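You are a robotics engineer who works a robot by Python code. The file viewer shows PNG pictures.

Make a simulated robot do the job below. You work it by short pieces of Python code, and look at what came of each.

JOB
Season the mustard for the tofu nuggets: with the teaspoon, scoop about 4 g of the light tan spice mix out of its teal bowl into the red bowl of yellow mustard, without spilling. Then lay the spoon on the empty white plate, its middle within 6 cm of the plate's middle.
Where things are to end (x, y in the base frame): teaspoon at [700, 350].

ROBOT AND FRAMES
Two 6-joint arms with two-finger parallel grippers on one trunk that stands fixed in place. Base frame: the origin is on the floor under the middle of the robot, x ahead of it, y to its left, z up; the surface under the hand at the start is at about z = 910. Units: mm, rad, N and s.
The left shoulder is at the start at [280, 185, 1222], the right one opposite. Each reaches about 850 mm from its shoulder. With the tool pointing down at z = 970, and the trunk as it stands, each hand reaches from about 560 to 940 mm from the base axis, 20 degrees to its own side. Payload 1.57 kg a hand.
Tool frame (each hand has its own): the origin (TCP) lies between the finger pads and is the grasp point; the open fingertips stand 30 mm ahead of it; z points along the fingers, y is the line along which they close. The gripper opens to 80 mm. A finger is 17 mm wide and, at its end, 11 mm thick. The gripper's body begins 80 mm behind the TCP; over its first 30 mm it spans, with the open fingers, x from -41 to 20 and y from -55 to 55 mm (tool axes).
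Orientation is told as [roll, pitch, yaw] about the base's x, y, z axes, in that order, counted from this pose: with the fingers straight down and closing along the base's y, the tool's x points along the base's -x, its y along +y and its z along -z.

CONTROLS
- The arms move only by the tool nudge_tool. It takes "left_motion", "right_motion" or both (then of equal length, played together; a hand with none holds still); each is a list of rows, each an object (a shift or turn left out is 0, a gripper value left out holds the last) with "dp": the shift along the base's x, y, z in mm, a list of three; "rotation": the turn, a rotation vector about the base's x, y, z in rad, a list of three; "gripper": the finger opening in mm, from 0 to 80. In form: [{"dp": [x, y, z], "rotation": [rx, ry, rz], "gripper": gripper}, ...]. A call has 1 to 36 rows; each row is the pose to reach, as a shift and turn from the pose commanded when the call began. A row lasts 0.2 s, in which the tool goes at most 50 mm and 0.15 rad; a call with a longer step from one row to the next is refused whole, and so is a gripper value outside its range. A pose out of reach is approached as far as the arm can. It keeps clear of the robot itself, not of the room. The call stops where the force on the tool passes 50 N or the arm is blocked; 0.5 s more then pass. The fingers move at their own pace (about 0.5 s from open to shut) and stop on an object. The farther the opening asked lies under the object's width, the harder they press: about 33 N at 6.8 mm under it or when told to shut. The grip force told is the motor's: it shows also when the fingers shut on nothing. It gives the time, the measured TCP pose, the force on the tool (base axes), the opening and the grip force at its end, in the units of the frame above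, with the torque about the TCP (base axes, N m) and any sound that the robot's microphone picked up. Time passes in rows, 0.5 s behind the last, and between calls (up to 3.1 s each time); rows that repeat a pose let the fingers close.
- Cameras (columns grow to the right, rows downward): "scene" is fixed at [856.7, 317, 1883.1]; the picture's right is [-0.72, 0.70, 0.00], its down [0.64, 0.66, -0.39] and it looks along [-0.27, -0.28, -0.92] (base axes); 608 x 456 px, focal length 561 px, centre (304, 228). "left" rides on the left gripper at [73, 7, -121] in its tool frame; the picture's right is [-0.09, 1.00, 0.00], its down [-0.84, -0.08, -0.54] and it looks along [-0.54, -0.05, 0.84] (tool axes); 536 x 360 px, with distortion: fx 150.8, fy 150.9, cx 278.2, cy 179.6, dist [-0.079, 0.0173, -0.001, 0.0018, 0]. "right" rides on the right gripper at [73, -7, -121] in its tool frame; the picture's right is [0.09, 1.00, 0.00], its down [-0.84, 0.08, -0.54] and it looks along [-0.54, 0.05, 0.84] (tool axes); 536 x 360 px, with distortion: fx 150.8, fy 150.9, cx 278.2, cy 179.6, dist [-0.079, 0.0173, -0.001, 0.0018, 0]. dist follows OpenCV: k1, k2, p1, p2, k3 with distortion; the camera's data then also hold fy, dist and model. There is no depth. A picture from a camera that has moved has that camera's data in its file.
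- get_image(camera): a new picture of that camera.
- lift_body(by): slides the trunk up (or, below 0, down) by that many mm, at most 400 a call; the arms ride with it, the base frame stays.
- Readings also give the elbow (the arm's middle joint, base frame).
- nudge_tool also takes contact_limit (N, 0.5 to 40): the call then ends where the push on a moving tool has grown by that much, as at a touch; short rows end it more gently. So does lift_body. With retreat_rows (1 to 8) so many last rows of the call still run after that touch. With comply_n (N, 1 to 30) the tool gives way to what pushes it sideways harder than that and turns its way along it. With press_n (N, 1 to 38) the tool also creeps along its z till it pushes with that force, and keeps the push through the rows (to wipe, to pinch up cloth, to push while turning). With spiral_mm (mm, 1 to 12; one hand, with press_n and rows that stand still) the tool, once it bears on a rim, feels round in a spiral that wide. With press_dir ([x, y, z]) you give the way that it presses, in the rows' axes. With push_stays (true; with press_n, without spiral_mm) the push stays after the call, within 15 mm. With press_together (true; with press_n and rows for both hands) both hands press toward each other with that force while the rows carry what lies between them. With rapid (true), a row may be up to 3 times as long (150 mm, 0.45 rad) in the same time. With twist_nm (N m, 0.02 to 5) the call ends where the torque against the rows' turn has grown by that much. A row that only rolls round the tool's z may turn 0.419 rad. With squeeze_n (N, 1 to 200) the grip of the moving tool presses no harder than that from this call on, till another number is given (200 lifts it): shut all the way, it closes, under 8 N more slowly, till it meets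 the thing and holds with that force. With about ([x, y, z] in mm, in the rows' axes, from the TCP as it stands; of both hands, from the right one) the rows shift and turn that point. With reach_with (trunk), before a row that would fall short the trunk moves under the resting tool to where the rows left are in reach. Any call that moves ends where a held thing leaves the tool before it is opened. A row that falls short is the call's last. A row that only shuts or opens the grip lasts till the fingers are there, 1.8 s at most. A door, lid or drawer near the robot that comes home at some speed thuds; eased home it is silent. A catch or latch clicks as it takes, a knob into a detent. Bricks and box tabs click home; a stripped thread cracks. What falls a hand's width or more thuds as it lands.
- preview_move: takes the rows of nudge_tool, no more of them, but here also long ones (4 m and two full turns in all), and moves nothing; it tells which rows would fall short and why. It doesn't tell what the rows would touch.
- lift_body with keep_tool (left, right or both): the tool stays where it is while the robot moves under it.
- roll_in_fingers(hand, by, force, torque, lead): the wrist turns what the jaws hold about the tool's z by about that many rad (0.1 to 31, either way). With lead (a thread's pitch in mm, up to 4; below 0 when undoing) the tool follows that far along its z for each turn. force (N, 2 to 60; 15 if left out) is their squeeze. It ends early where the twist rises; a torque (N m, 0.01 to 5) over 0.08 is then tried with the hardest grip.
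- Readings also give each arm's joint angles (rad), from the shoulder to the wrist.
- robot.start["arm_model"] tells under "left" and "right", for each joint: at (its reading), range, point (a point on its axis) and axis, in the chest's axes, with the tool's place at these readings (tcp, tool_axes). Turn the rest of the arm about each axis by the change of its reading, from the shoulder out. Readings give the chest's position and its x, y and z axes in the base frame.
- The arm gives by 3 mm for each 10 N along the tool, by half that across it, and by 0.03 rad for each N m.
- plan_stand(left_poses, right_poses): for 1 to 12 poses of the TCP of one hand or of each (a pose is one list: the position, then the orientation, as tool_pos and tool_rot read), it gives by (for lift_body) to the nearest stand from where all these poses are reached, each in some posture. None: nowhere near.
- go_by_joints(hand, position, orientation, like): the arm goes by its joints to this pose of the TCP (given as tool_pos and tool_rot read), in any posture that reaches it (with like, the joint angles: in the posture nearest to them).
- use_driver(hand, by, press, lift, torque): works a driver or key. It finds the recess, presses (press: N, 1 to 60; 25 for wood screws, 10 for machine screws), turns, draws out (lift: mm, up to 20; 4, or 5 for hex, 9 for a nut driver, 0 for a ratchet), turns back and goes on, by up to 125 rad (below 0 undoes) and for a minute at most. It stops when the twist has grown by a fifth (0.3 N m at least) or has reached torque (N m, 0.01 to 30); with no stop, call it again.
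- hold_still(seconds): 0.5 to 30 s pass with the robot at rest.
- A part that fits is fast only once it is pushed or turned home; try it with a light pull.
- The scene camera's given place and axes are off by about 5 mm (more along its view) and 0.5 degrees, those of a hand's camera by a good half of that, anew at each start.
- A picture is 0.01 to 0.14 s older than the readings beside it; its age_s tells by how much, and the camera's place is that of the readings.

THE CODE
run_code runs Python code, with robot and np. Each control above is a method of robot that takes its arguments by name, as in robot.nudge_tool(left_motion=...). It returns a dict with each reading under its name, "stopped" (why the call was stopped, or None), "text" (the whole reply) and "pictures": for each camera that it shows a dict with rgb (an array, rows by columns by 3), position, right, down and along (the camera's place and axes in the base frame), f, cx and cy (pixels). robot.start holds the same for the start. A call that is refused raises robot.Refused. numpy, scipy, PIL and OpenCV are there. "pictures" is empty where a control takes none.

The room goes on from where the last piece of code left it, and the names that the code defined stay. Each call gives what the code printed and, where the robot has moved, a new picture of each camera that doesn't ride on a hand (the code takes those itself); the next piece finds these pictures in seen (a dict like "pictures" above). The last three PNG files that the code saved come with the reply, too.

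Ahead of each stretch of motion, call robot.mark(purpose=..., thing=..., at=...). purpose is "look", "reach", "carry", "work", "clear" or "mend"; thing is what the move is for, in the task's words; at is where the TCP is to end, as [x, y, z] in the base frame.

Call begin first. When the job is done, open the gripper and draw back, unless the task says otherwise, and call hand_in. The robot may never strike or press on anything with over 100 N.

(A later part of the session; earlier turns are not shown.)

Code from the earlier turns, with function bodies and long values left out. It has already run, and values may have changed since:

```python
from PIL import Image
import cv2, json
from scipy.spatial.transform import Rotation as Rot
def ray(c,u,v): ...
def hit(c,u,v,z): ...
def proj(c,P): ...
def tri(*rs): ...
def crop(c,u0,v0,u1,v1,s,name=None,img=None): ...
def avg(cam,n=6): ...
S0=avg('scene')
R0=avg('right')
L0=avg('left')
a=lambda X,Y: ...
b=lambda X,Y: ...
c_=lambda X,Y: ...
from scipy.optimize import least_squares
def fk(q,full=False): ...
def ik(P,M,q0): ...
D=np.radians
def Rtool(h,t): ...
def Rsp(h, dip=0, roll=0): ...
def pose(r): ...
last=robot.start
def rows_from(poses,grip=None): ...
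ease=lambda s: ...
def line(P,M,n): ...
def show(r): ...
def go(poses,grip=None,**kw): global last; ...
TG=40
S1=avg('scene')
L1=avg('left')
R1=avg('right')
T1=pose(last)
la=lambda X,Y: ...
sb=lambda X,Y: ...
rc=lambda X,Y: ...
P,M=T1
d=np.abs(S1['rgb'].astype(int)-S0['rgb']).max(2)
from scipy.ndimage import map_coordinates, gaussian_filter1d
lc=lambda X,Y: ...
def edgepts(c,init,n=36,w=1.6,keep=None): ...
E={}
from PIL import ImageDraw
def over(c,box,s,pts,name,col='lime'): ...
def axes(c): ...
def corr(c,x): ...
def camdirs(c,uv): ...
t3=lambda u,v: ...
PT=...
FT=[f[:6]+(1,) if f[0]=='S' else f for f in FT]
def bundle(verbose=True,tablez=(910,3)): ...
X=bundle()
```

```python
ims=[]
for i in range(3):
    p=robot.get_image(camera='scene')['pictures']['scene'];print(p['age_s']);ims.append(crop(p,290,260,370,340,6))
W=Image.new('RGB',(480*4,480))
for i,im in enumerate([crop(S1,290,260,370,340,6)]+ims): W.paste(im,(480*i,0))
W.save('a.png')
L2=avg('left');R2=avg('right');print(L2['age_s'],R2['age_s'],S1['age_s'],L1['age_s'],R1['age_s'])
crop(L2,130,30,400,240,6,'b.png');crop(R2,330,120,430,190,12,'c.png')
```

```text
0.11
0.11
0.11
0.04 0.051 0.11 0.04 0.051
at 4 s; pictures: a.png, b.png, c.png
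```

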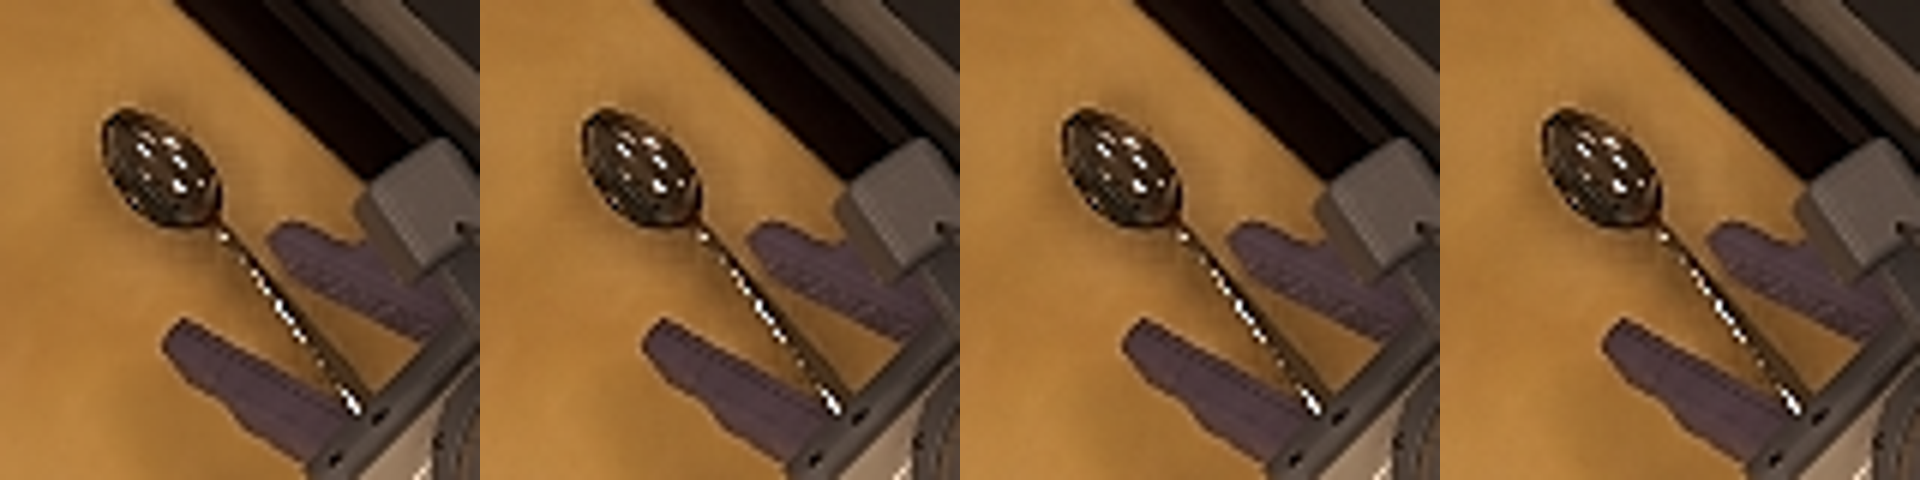

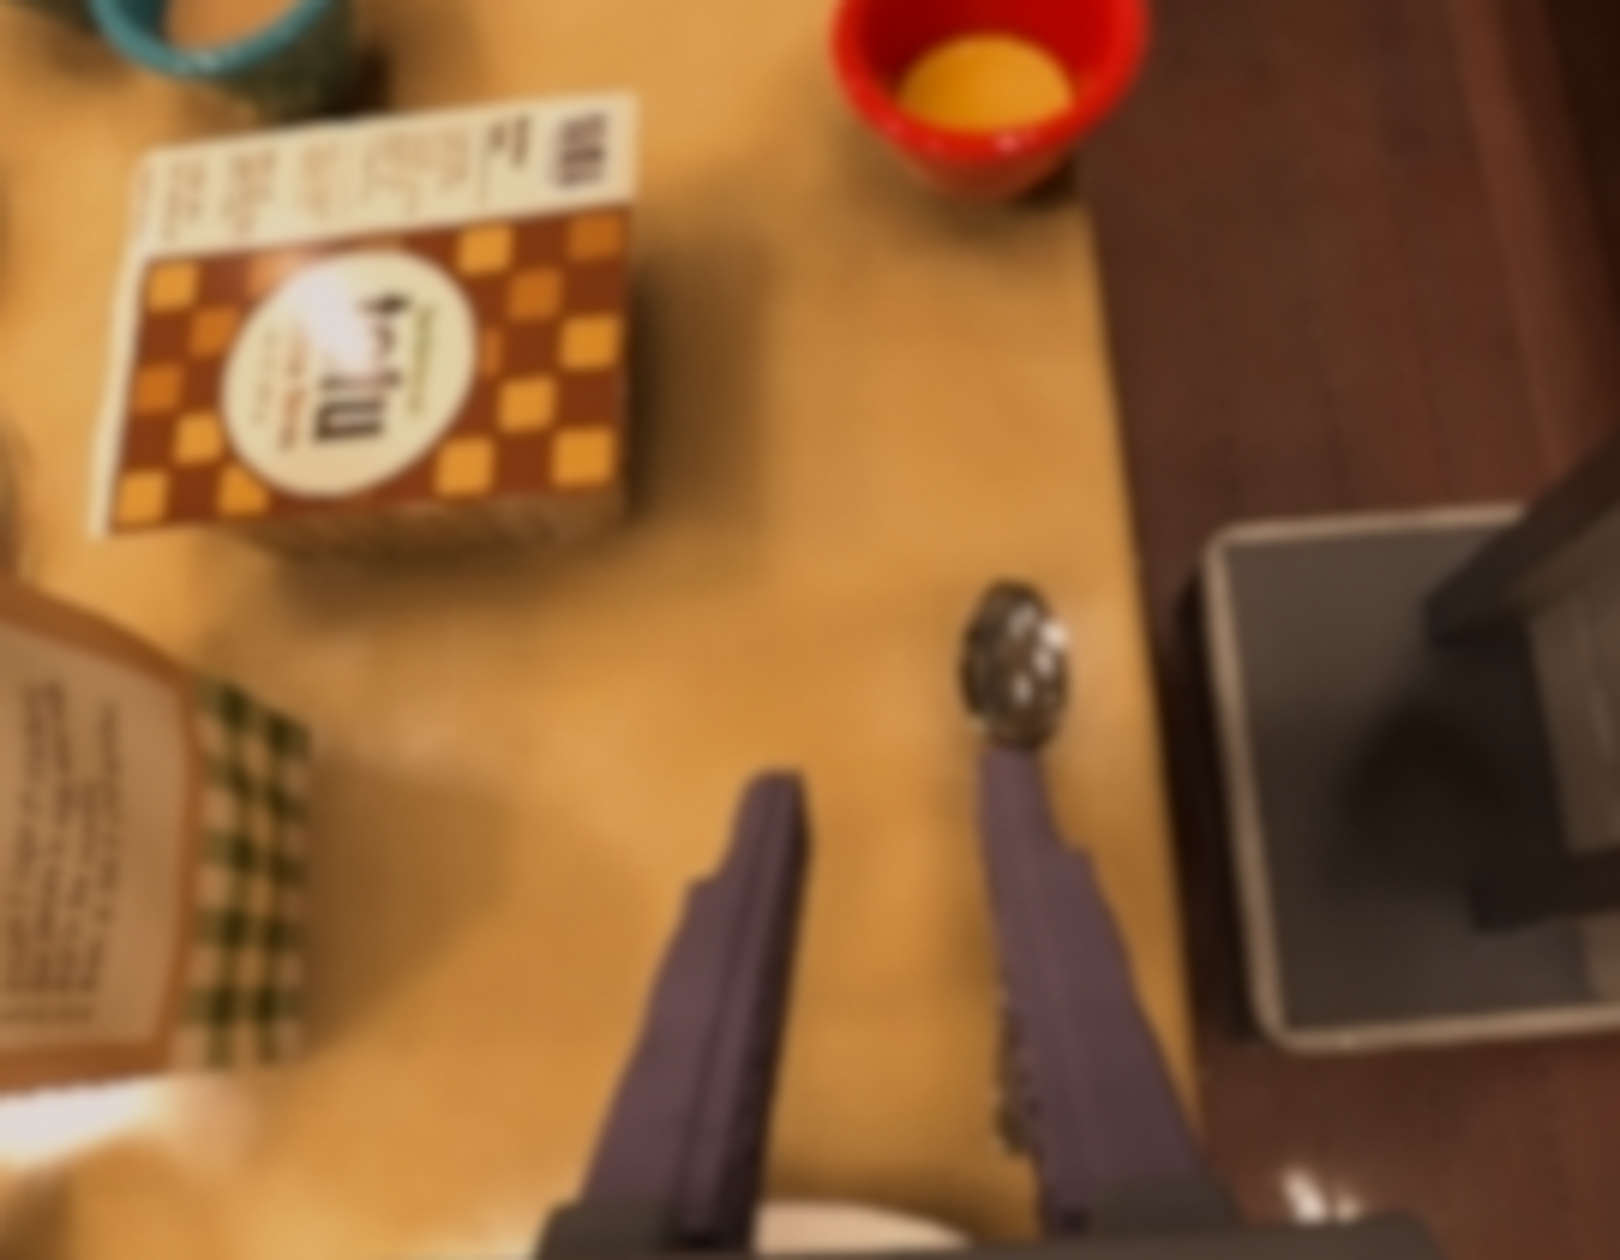

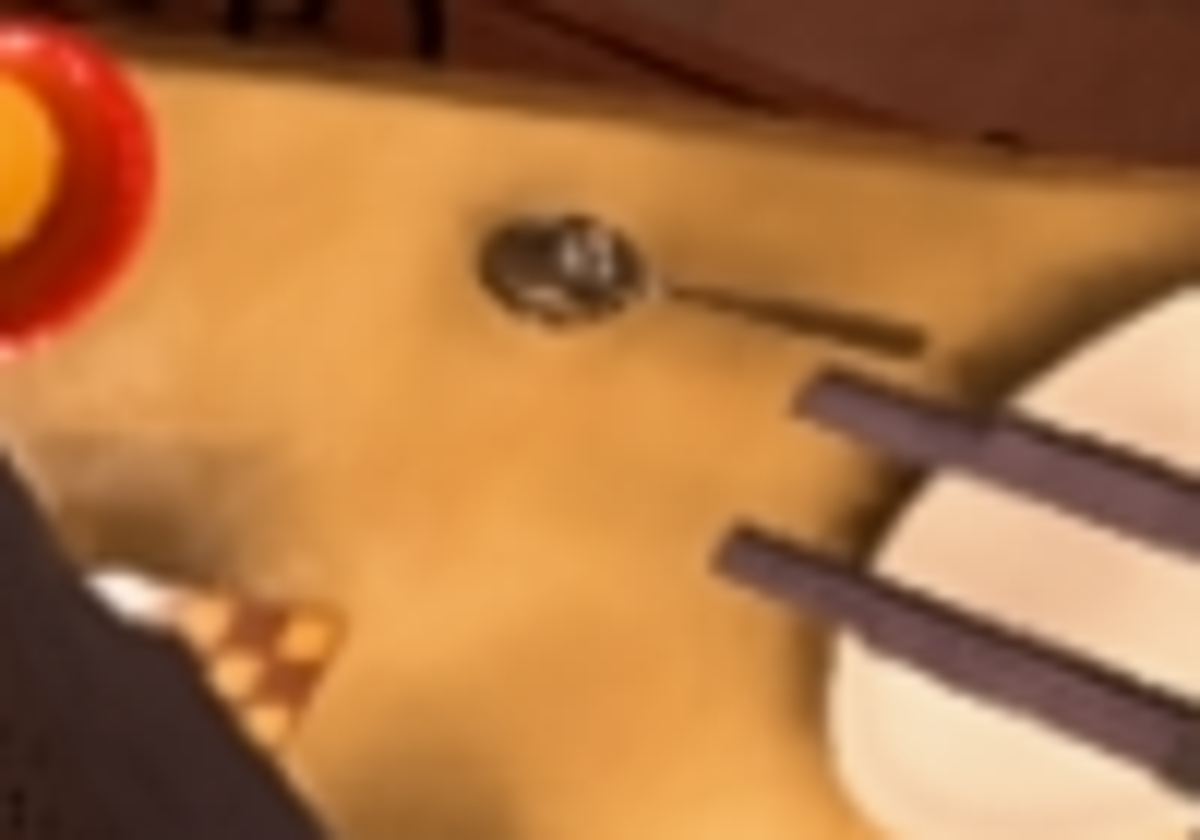

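```python
last=robot.hold_still(seconds=0.5);print(last['text'])
S2=avg('scene');L2=avg('left');R2=avg('right');T2=pose(last);print(S2['age_s'],L2['age_s'],R2['age_s'])
crop(L2,130,30,400,240,6,'a.png');crop(S2,260,240,400,370,9,'b.png');crop(R2,330,120,430,190,12,'c.png')
```

```text
t: 5.0
left_tool_pos: [663.0, 188.2, 987.9]
left_tool_rot: [0.0, 0.697, 1.569]
left_wrist_force: [-0.6, 0.6, -0.2]
left_mean force: [-0.06, 0.16, 0.45]
left_wrist_torque: [0.01, 0.01, 0.0]
left_finger_gap: 29.8
left_finger_force: 0.0
left_joint angles: [0.368, 0.833, 0.0, 1.918, 0.869, 0.899, 0.469]
left_elbow: [529.0, 281.0, 1419.2]
right_tool_pos: [584.0, -172.2, 1231.2]
right_tool_rot: [-0.001, 0.002, 0.0]
right_wrist_force: [-0.2, -0.3, 0.0]
right_mean force: [-0.27, 0.16, -0.05]
right_wrist_torque: [-0.02, 0.01, 0.02]
right_finger_gap: 80.1
right_finger_force: 0.1
right_joint angles: [-0.04, -0.028, 0.0, 2.047, 0.0, 1.122, 0.038]
right_elbow: [307.7, -183.7, 1549.6]
trunk travel left (down, up): [-817.0, 173.0]
chest position: [280.3, -0.4, 1222.8]
chest axes: [[1.0, 0.0, -0.0001], [0.0, 1.0, 0.0], [0.0001, 0.0, 1.0]]
0.085 0.016 0.026
at 5 s; pictures: scene, a.png, b.png, c.png
```

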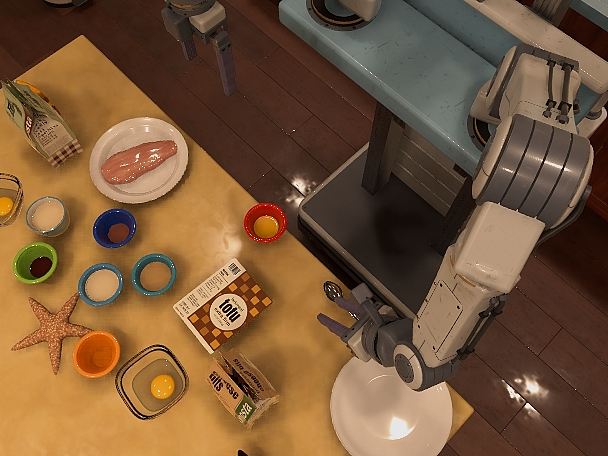

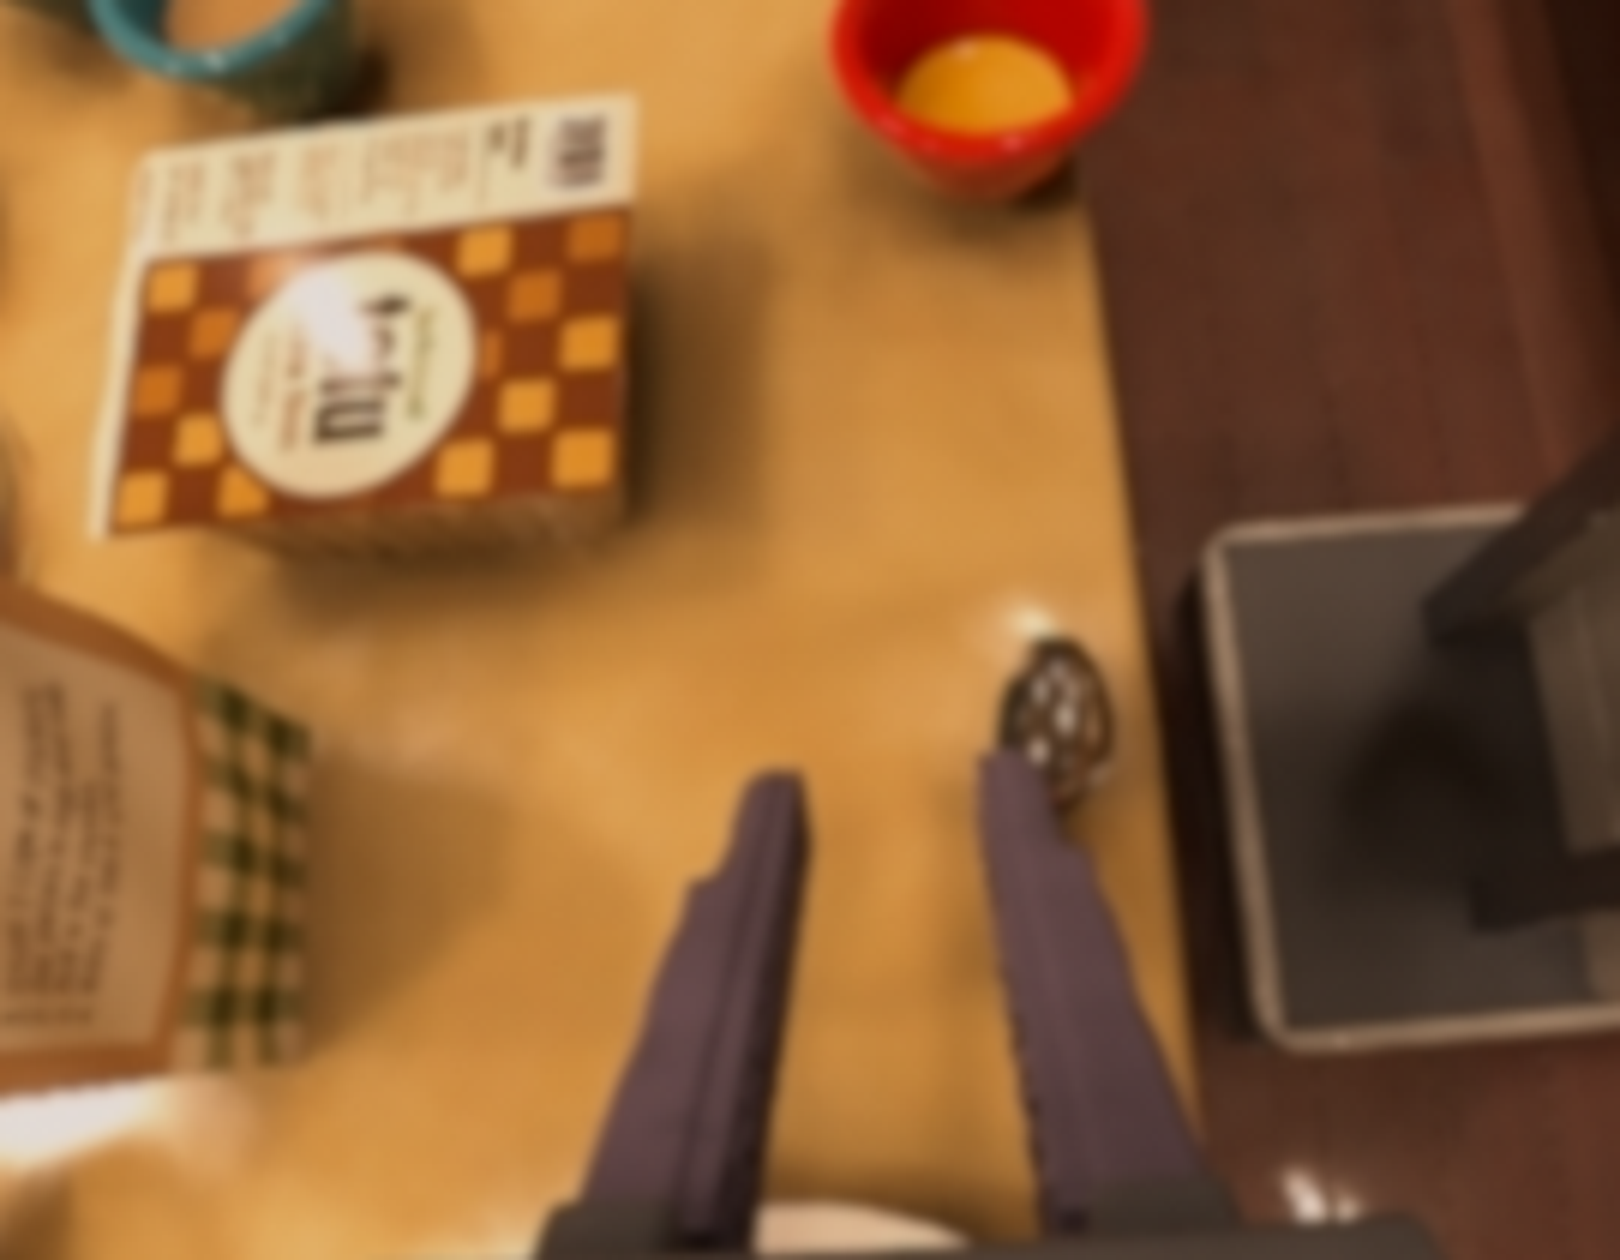

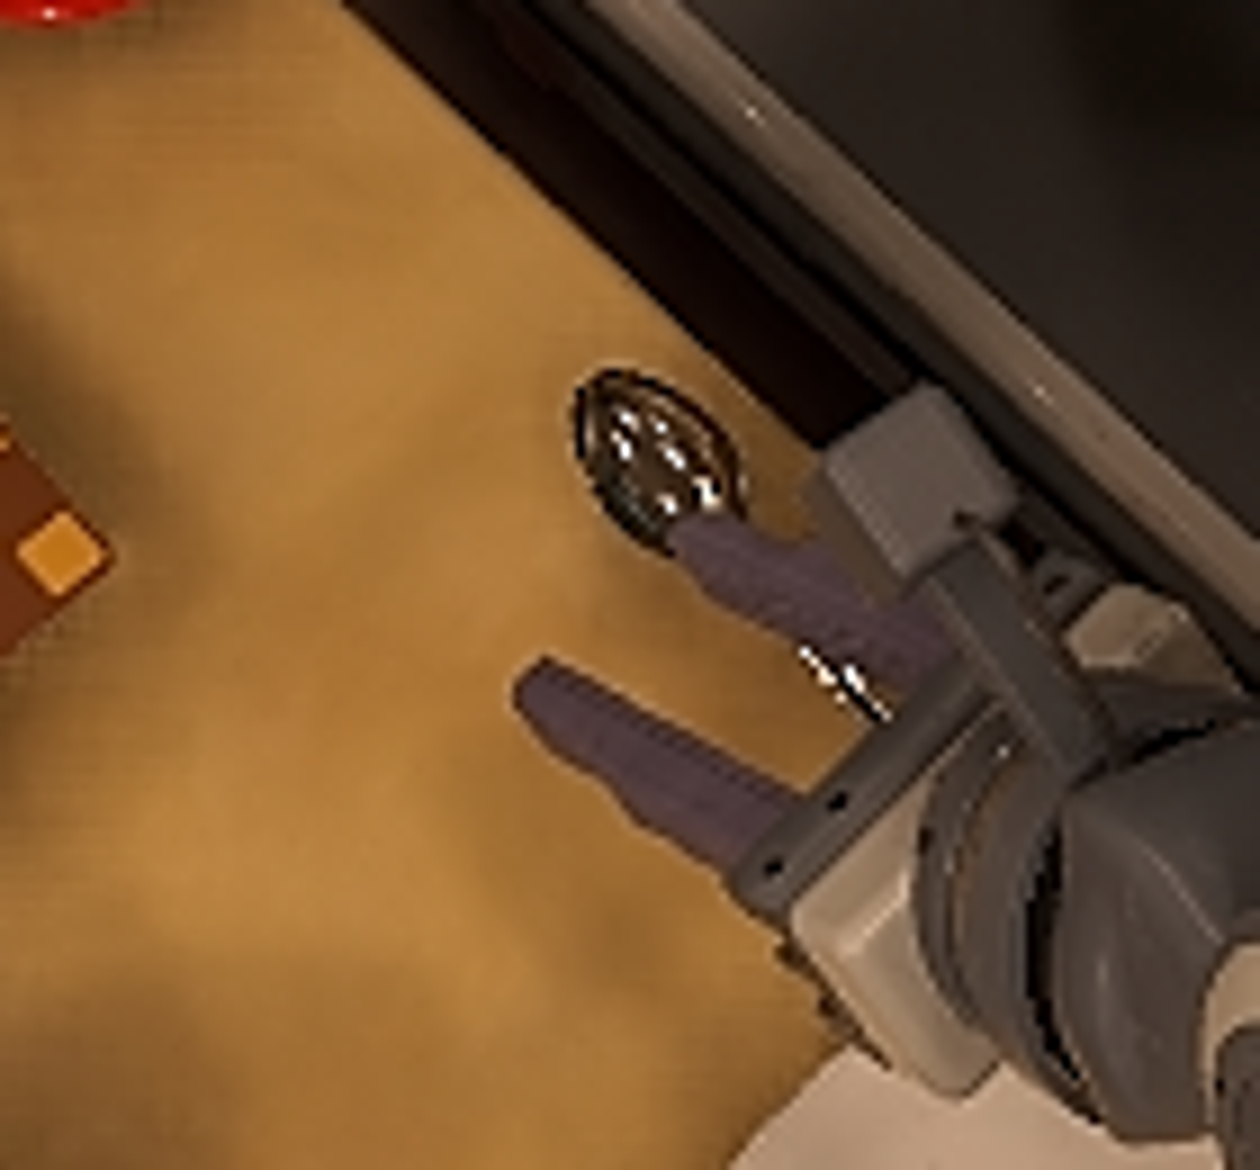

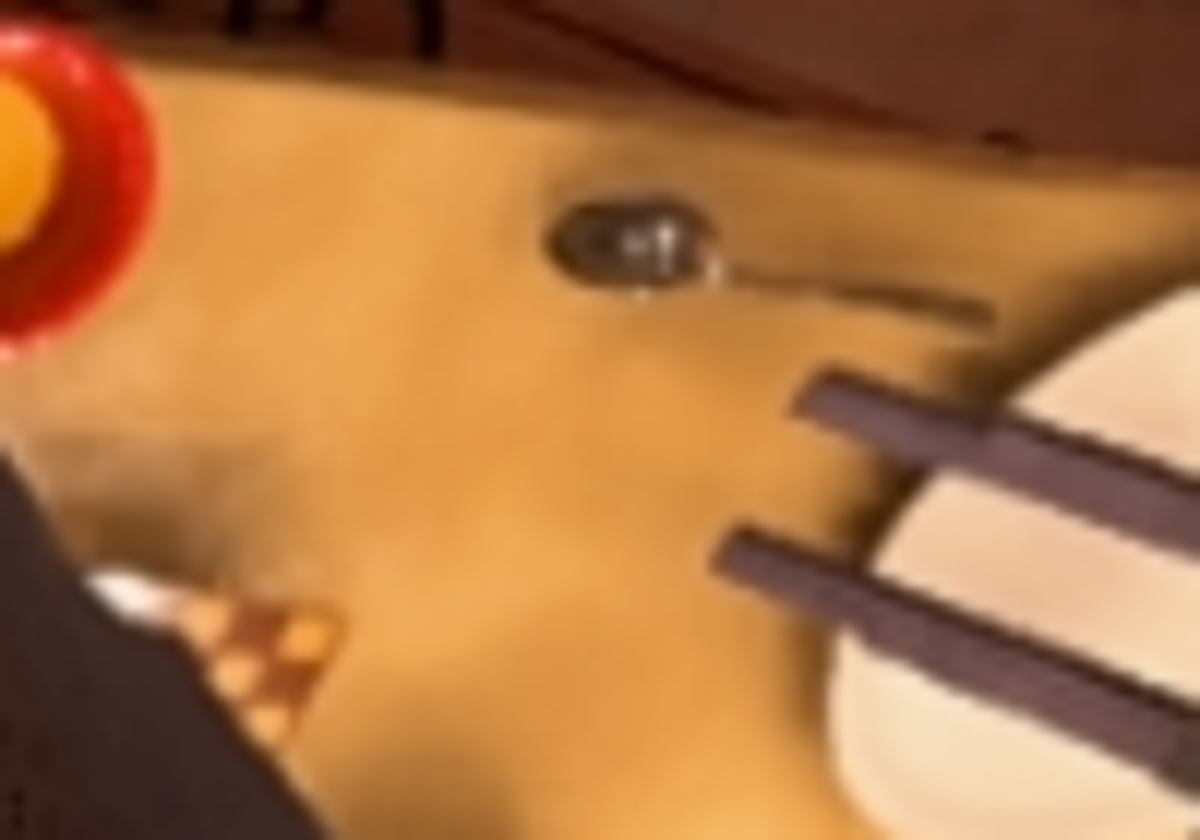

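```python
cS=lambda c:corr(c,X[0:6]);cL=lambda c:corr(c,X[6:12]);cR=lambda c:corr(c,X[12:18])
print('tip',tri(ray(cS(S2),*sb(590,375)),ray(cR(R2),*rc(543,238)),ray(cL(L2),*la(1056,636))))
last=robot.hold_still(seconds=1.5);show(last)
S3=avg('scene');L3=avg('left');R3=avg('right');T3=pose(last)
crop(L3,130,30,400,240,6,'a.png');crop(S3,260,240,400,370,9,'b.png');crop(R3,330,120,430,190,12,'c.png')
```

```text
tip (array([624.32, 121.69, 920.51]), [2.0, 2.6, 0.7])
{'stopped': None, 't': 6.5, 'left_tool_pos': [663.0, 188.2, 987.9], 'left_tool_rot': [0.0, 0.697, 1.569], 'left_wrist_force': [-0.8, 0.4, 0.2], 'left_mean force': [0.09, -0.05, -0.18], 'left_wrist_torque': [-0.01, 0.0, 0.02], 'left_finger_gap': 29.8, 'left_finger_force': 0.1, 'left_joint angles': [0.368, 0.833, 0.0, 1.918, 0.869, 0.899, 0.469], 'left_elbow': [529.0, 281.0, 1419.2], 'chest position': [280.3, -0.4, 1222.8]}
at 6 s; pictures: scene, a.png, b.png, c.png
```

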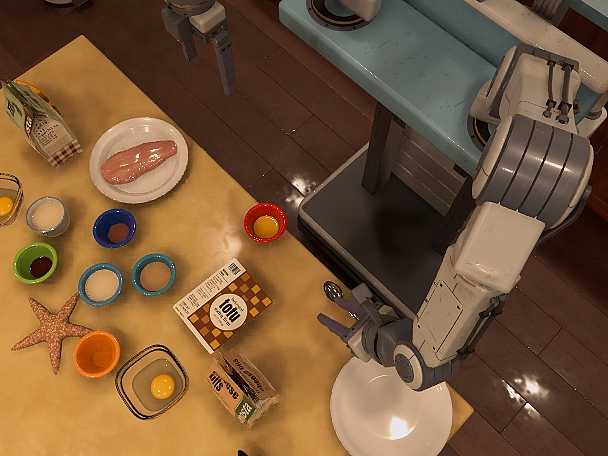

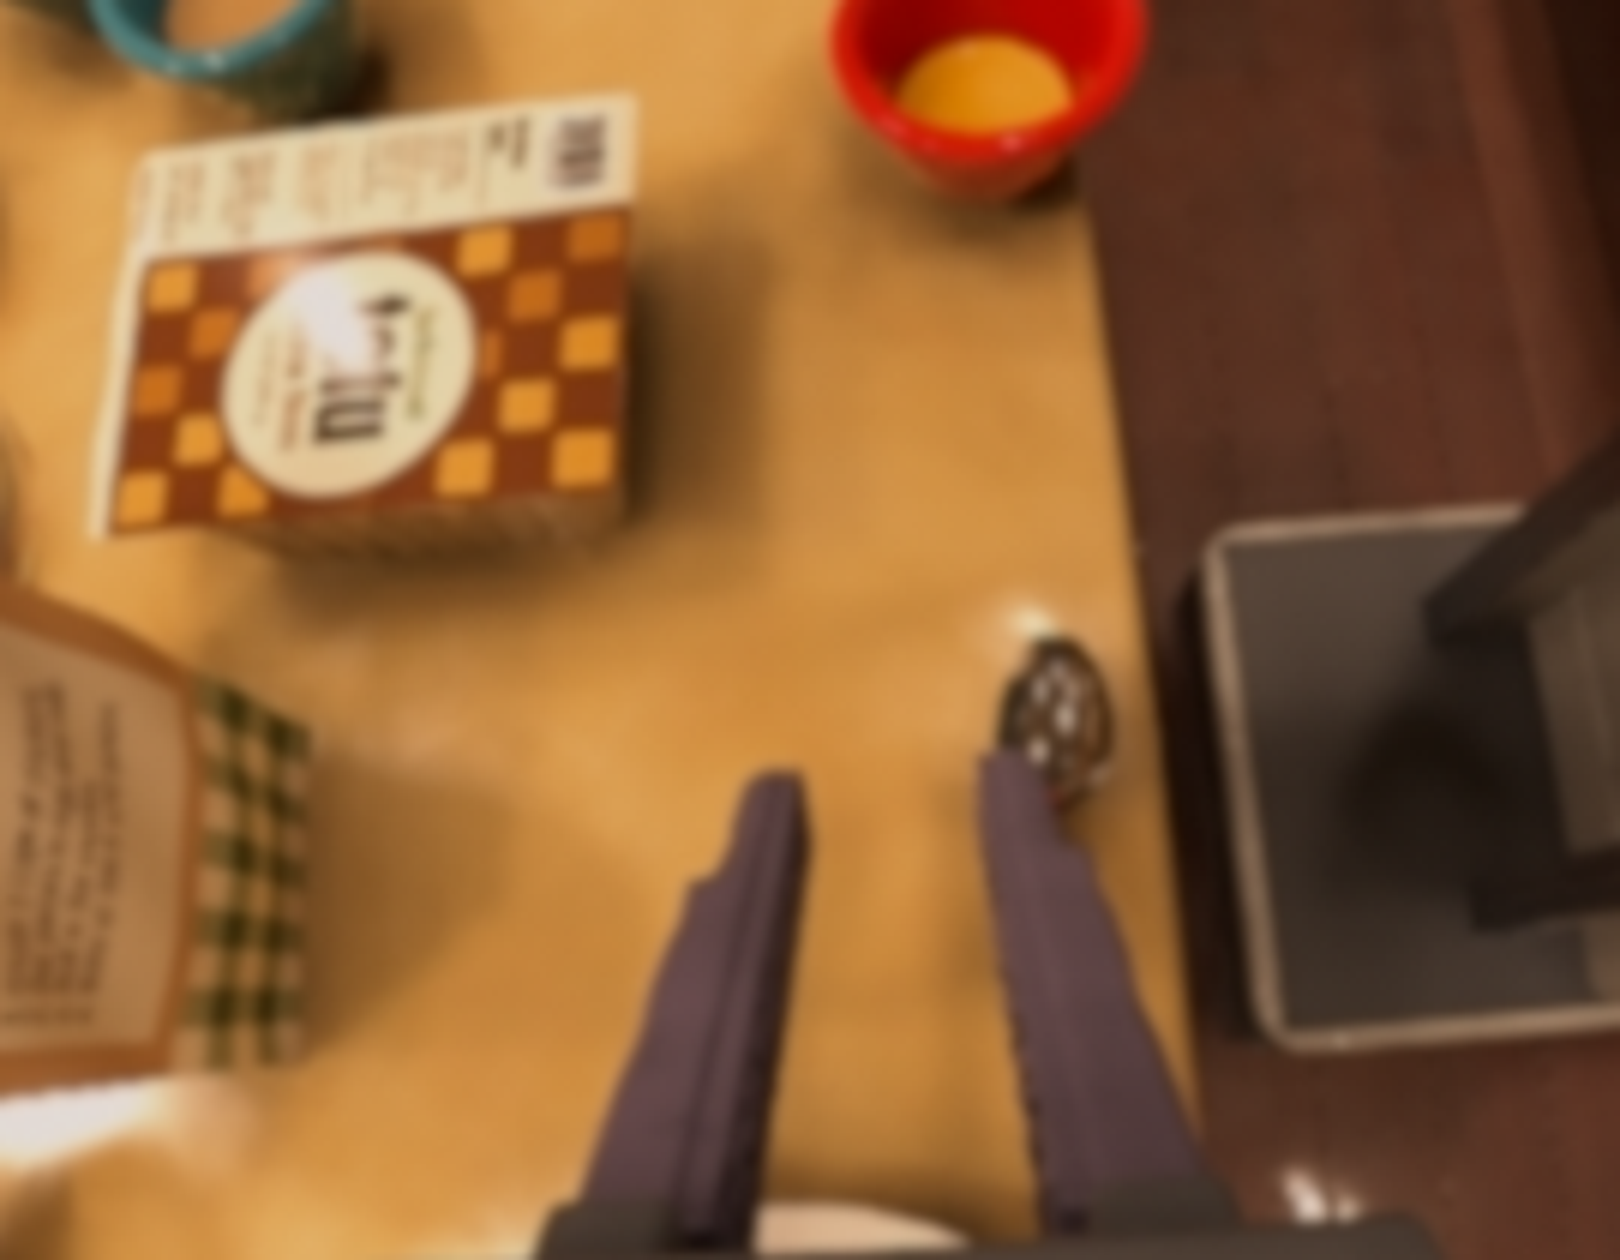

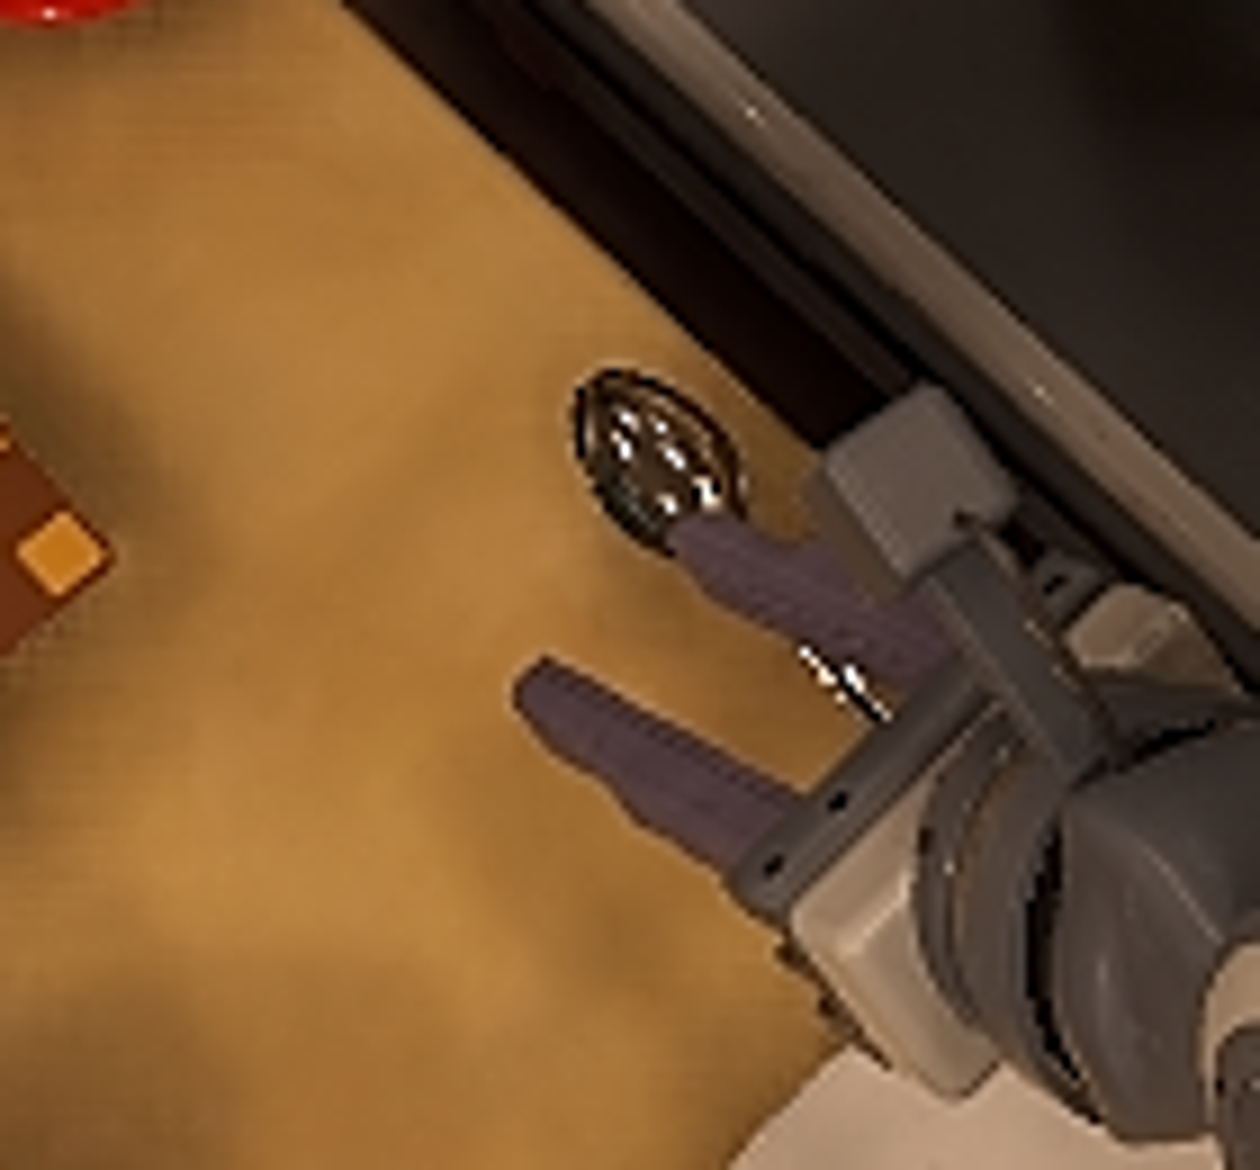

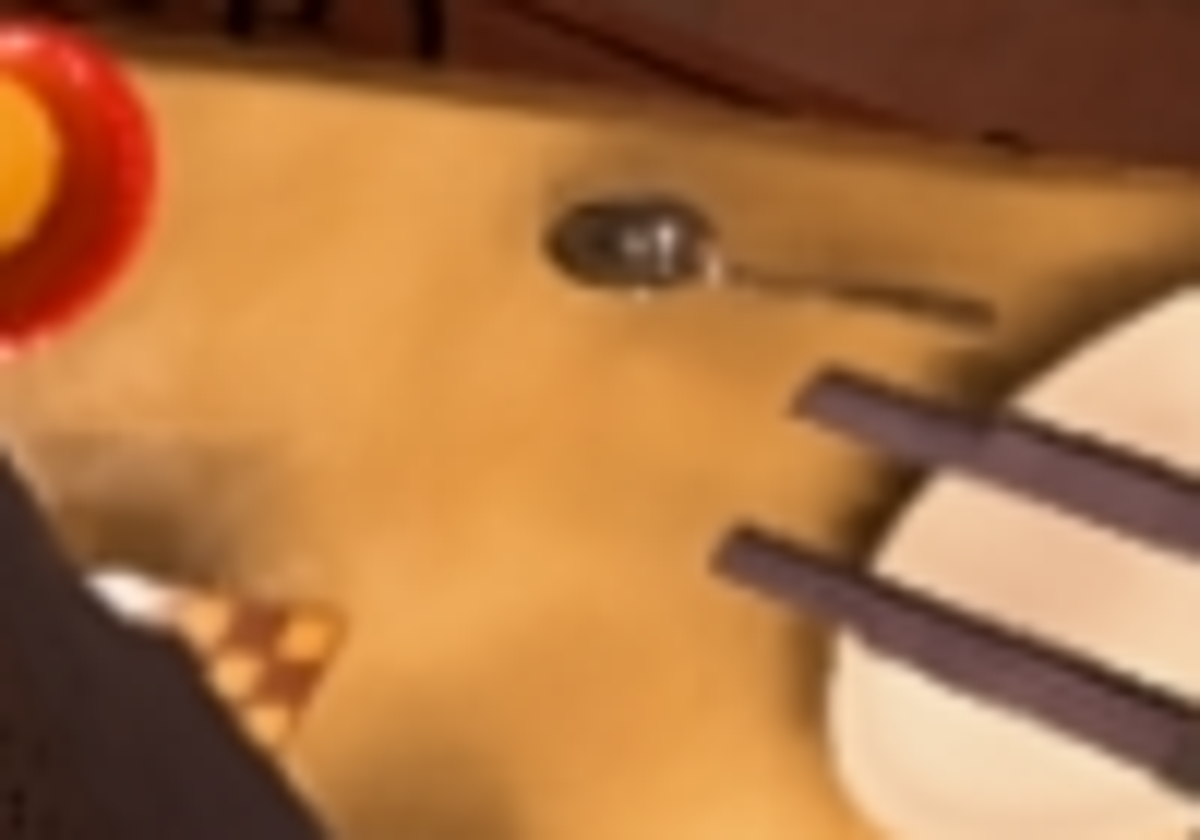

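```python
for k in ['tip','bowlc','neck','end']: PT.pop(k)
PT['tip']=[('S',S3,sb(590,376)),('R',R3,rc(543,240)),('L',L3,la(1056,636))]
PT['bowlc']=[('S',S3,sb(659,462)),('R',R3,rc(630,244)),('L',L3,la(1057,724))]
X=bundle()
for z in(912,914):print('end',hit(cR(R3),*rc(995,317),z))
for p in [(808,655),(850,685),(886,716)]: print(hit(cS(S3),*sb(*p),920))
for p in [(715,265),(780,283),(860,294),(920,301)]: print(hit(cR(R3),*rc(*p),920))
# plate
pS=[t3(*p) for p in [(991,1220),(1165,1035),(1358,1235),(1040,1095),(1300,1092),(1320,1350),(1050,1360)]]
pR=[t3(*p) for p in [(1197,535),(1240,576),(1320,545),(1385,465),(1340,422),(1250,455)]]
def f(x):
    return [np.linalg.norm(hit(c,*p,x[2])[:2]-x[:2])-x[3] for c,ps in[(cS(S0),pS),(cR(R0),pR)] for p in ps]
s=least_squares(f,[695,350,925,100]);print('plate',s.x,s.fun)
pin=np.array([hit(cS(S0),*t3(*p),915) for p in [(1079,1220),(1262,1225),(1168,1125),(1172,1320)]]);print(pin.mean(0),np.linalg.norm(pin[0]-pin[1]))
```

```text
res corner L [-0.29 -0.81]
  res tip R [ 0.54 -1.04]
  ft S [-0.12 -0.5 ]
  ft S [-0.02 -0.57]
  ft R [-0.46 -0.44]
  ft R [-0.53 -0.05]
  ft L [0.23 0.55]
  ft L [-0.14  0.52]
  edge teal S 0.04 0.42
  edge red S -0.11 0.64
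  edge teal R -0.23 0.59
  edge red R 0.03 0.45
  edge teal L 0.08 0.2
  edge red L 0.1 0.21
  edge spice S 0.0 0.44
  edge spice R 0.03 0.29
  edge spice L 0.02 0.08
  edge must S -0.12 0.5
  edge must R 0.11 0.27
  edge must L 0.13 0.15
cams [[-1.31  1.53 -1.14 -1.98 -5.52  4.18]
 [-0.27 -0.36 -0.43  4.34 -6.29  2.48]
 [-1.19  1.7   6.47 -4.05  3.4   1.45]]
teal [834.67 -95.46 942.55  35.6 ] [1.19 1.46 1.44 0.32] red [626.35 -30.89 941.88  35.33] spice [931.42  27.56] must [921.21  23.34] f [5.62 6.72]
tofuA [713.24 -16.89 949.75] [0.92 1.37 1.41]
tofuB [718.7   90.16 949.54] [0.78 1.02 1.4 ]
tofuC [852.7   83.92 949.63] [1.18 1.15 1.41]
tofuD [847.87 -25.59 949.8 ] [1.25 1.4  1.38]
sq1 [727.01  81.88 949.69] [0.78 1.04 1.4 ]
sq2 [751.61  22.75 949.57] [0.93 1.24 1.42]
sq3 [725.61  52.73 949.64] [0.83 1.14 1.42]
sq4 [740.35  66.54 949.65] [0.83 1.07 1.4 ]
corner [602.34 446.64 910.85] [1.31 1.4  1.95]
corner2 [ 599.04 -662.25  909.58] [2.42 5.15 2.43]
tip0 [669.69  60.93 919.26] [0.94 1.21 2.14]
end0 [669.71 200.03 912.55] [0.92 1.01 2.17]
neck0 [669.19 106.14 920.61] [0.96 1.16 2.37]
tip [623.66 121.89 919.42] [0.84 1.15 2.41]
bowlc [625.61 144.09 920.02] [0.75 1.   2.12]
end [634.55 261.56 912.  ]
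end [634.01 259.53 914.  ]
[632.76 191.41 920.  ]
[631.23 201.24 920.  ]
[630.68 210.34 920.  ]
[627.82 169.43 920.  ]
[630.36 189.25 920.  ]
[630.68 212.57 920.  ]
[630.61 230.11 920.  ]
plate [698.02 347.75 928.72  98.45] [ 1.41  0.82  0.03 -1.32  1.43 -0.4   1.54 -0.12  1.3  -4.48  2.94 -0.96
 -2.19]
[698.86 347.36 915.  ] 100.3558097055253
at 6 s; pictures: none, as the robot has not moved
```

```python
Rg=Rtool(-94.4,TG)
Pg=np.array([631.6,226,916.])-30*Rg[:,2]
robot.mark(purpose='reach',thing='teaspoon',at=[float(v) for v in Pg])
ps=line(Pg+[0,0,14],Rg,7)
go(ps,[28,26,24,22,22,22,22])
S4=avg('scene');L4=avg('left');R4=avg('right');T4=pose(last)
P,M=T4
pts=proj(cL(L4),[[631.6+(y-226)*np.tan(D(4.4)),y,918] for y in range(122,262,10)])
over(L4,(190,60,370,250),7,pts,'a.png');crop(S4,300,260,420,370,9,'b.png');crop(R4,350,120,450,190,12,'c.png')
```

```text
{'stopped': None, 't': 8.3, 'left_tool_pos': [632.3, 247.7, 952.6], 'left_tool_rot': [0.0, 0.7, 1.499], 'left_wrist_force': [0.3, -0.3, -0.5], 'left_wrist_torque': [0.04, 0.0, -0.01], 'left_finger_gap': 21.1, 'left_finger_force': 0.0, 'left_joint angles': [0.515, 0.939, 0.0, 1.861, 0.737, 0.927, 0.356], 'left_elbow': [529.8, 326.9, 1385.8], "left joints allow a turn about the tool's z of": [3.316, -2.618], 'chest position': [280.3, -0.4, 1222.8]}
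at 8 s; pictures: scene, a.png, b.png, c.png
```

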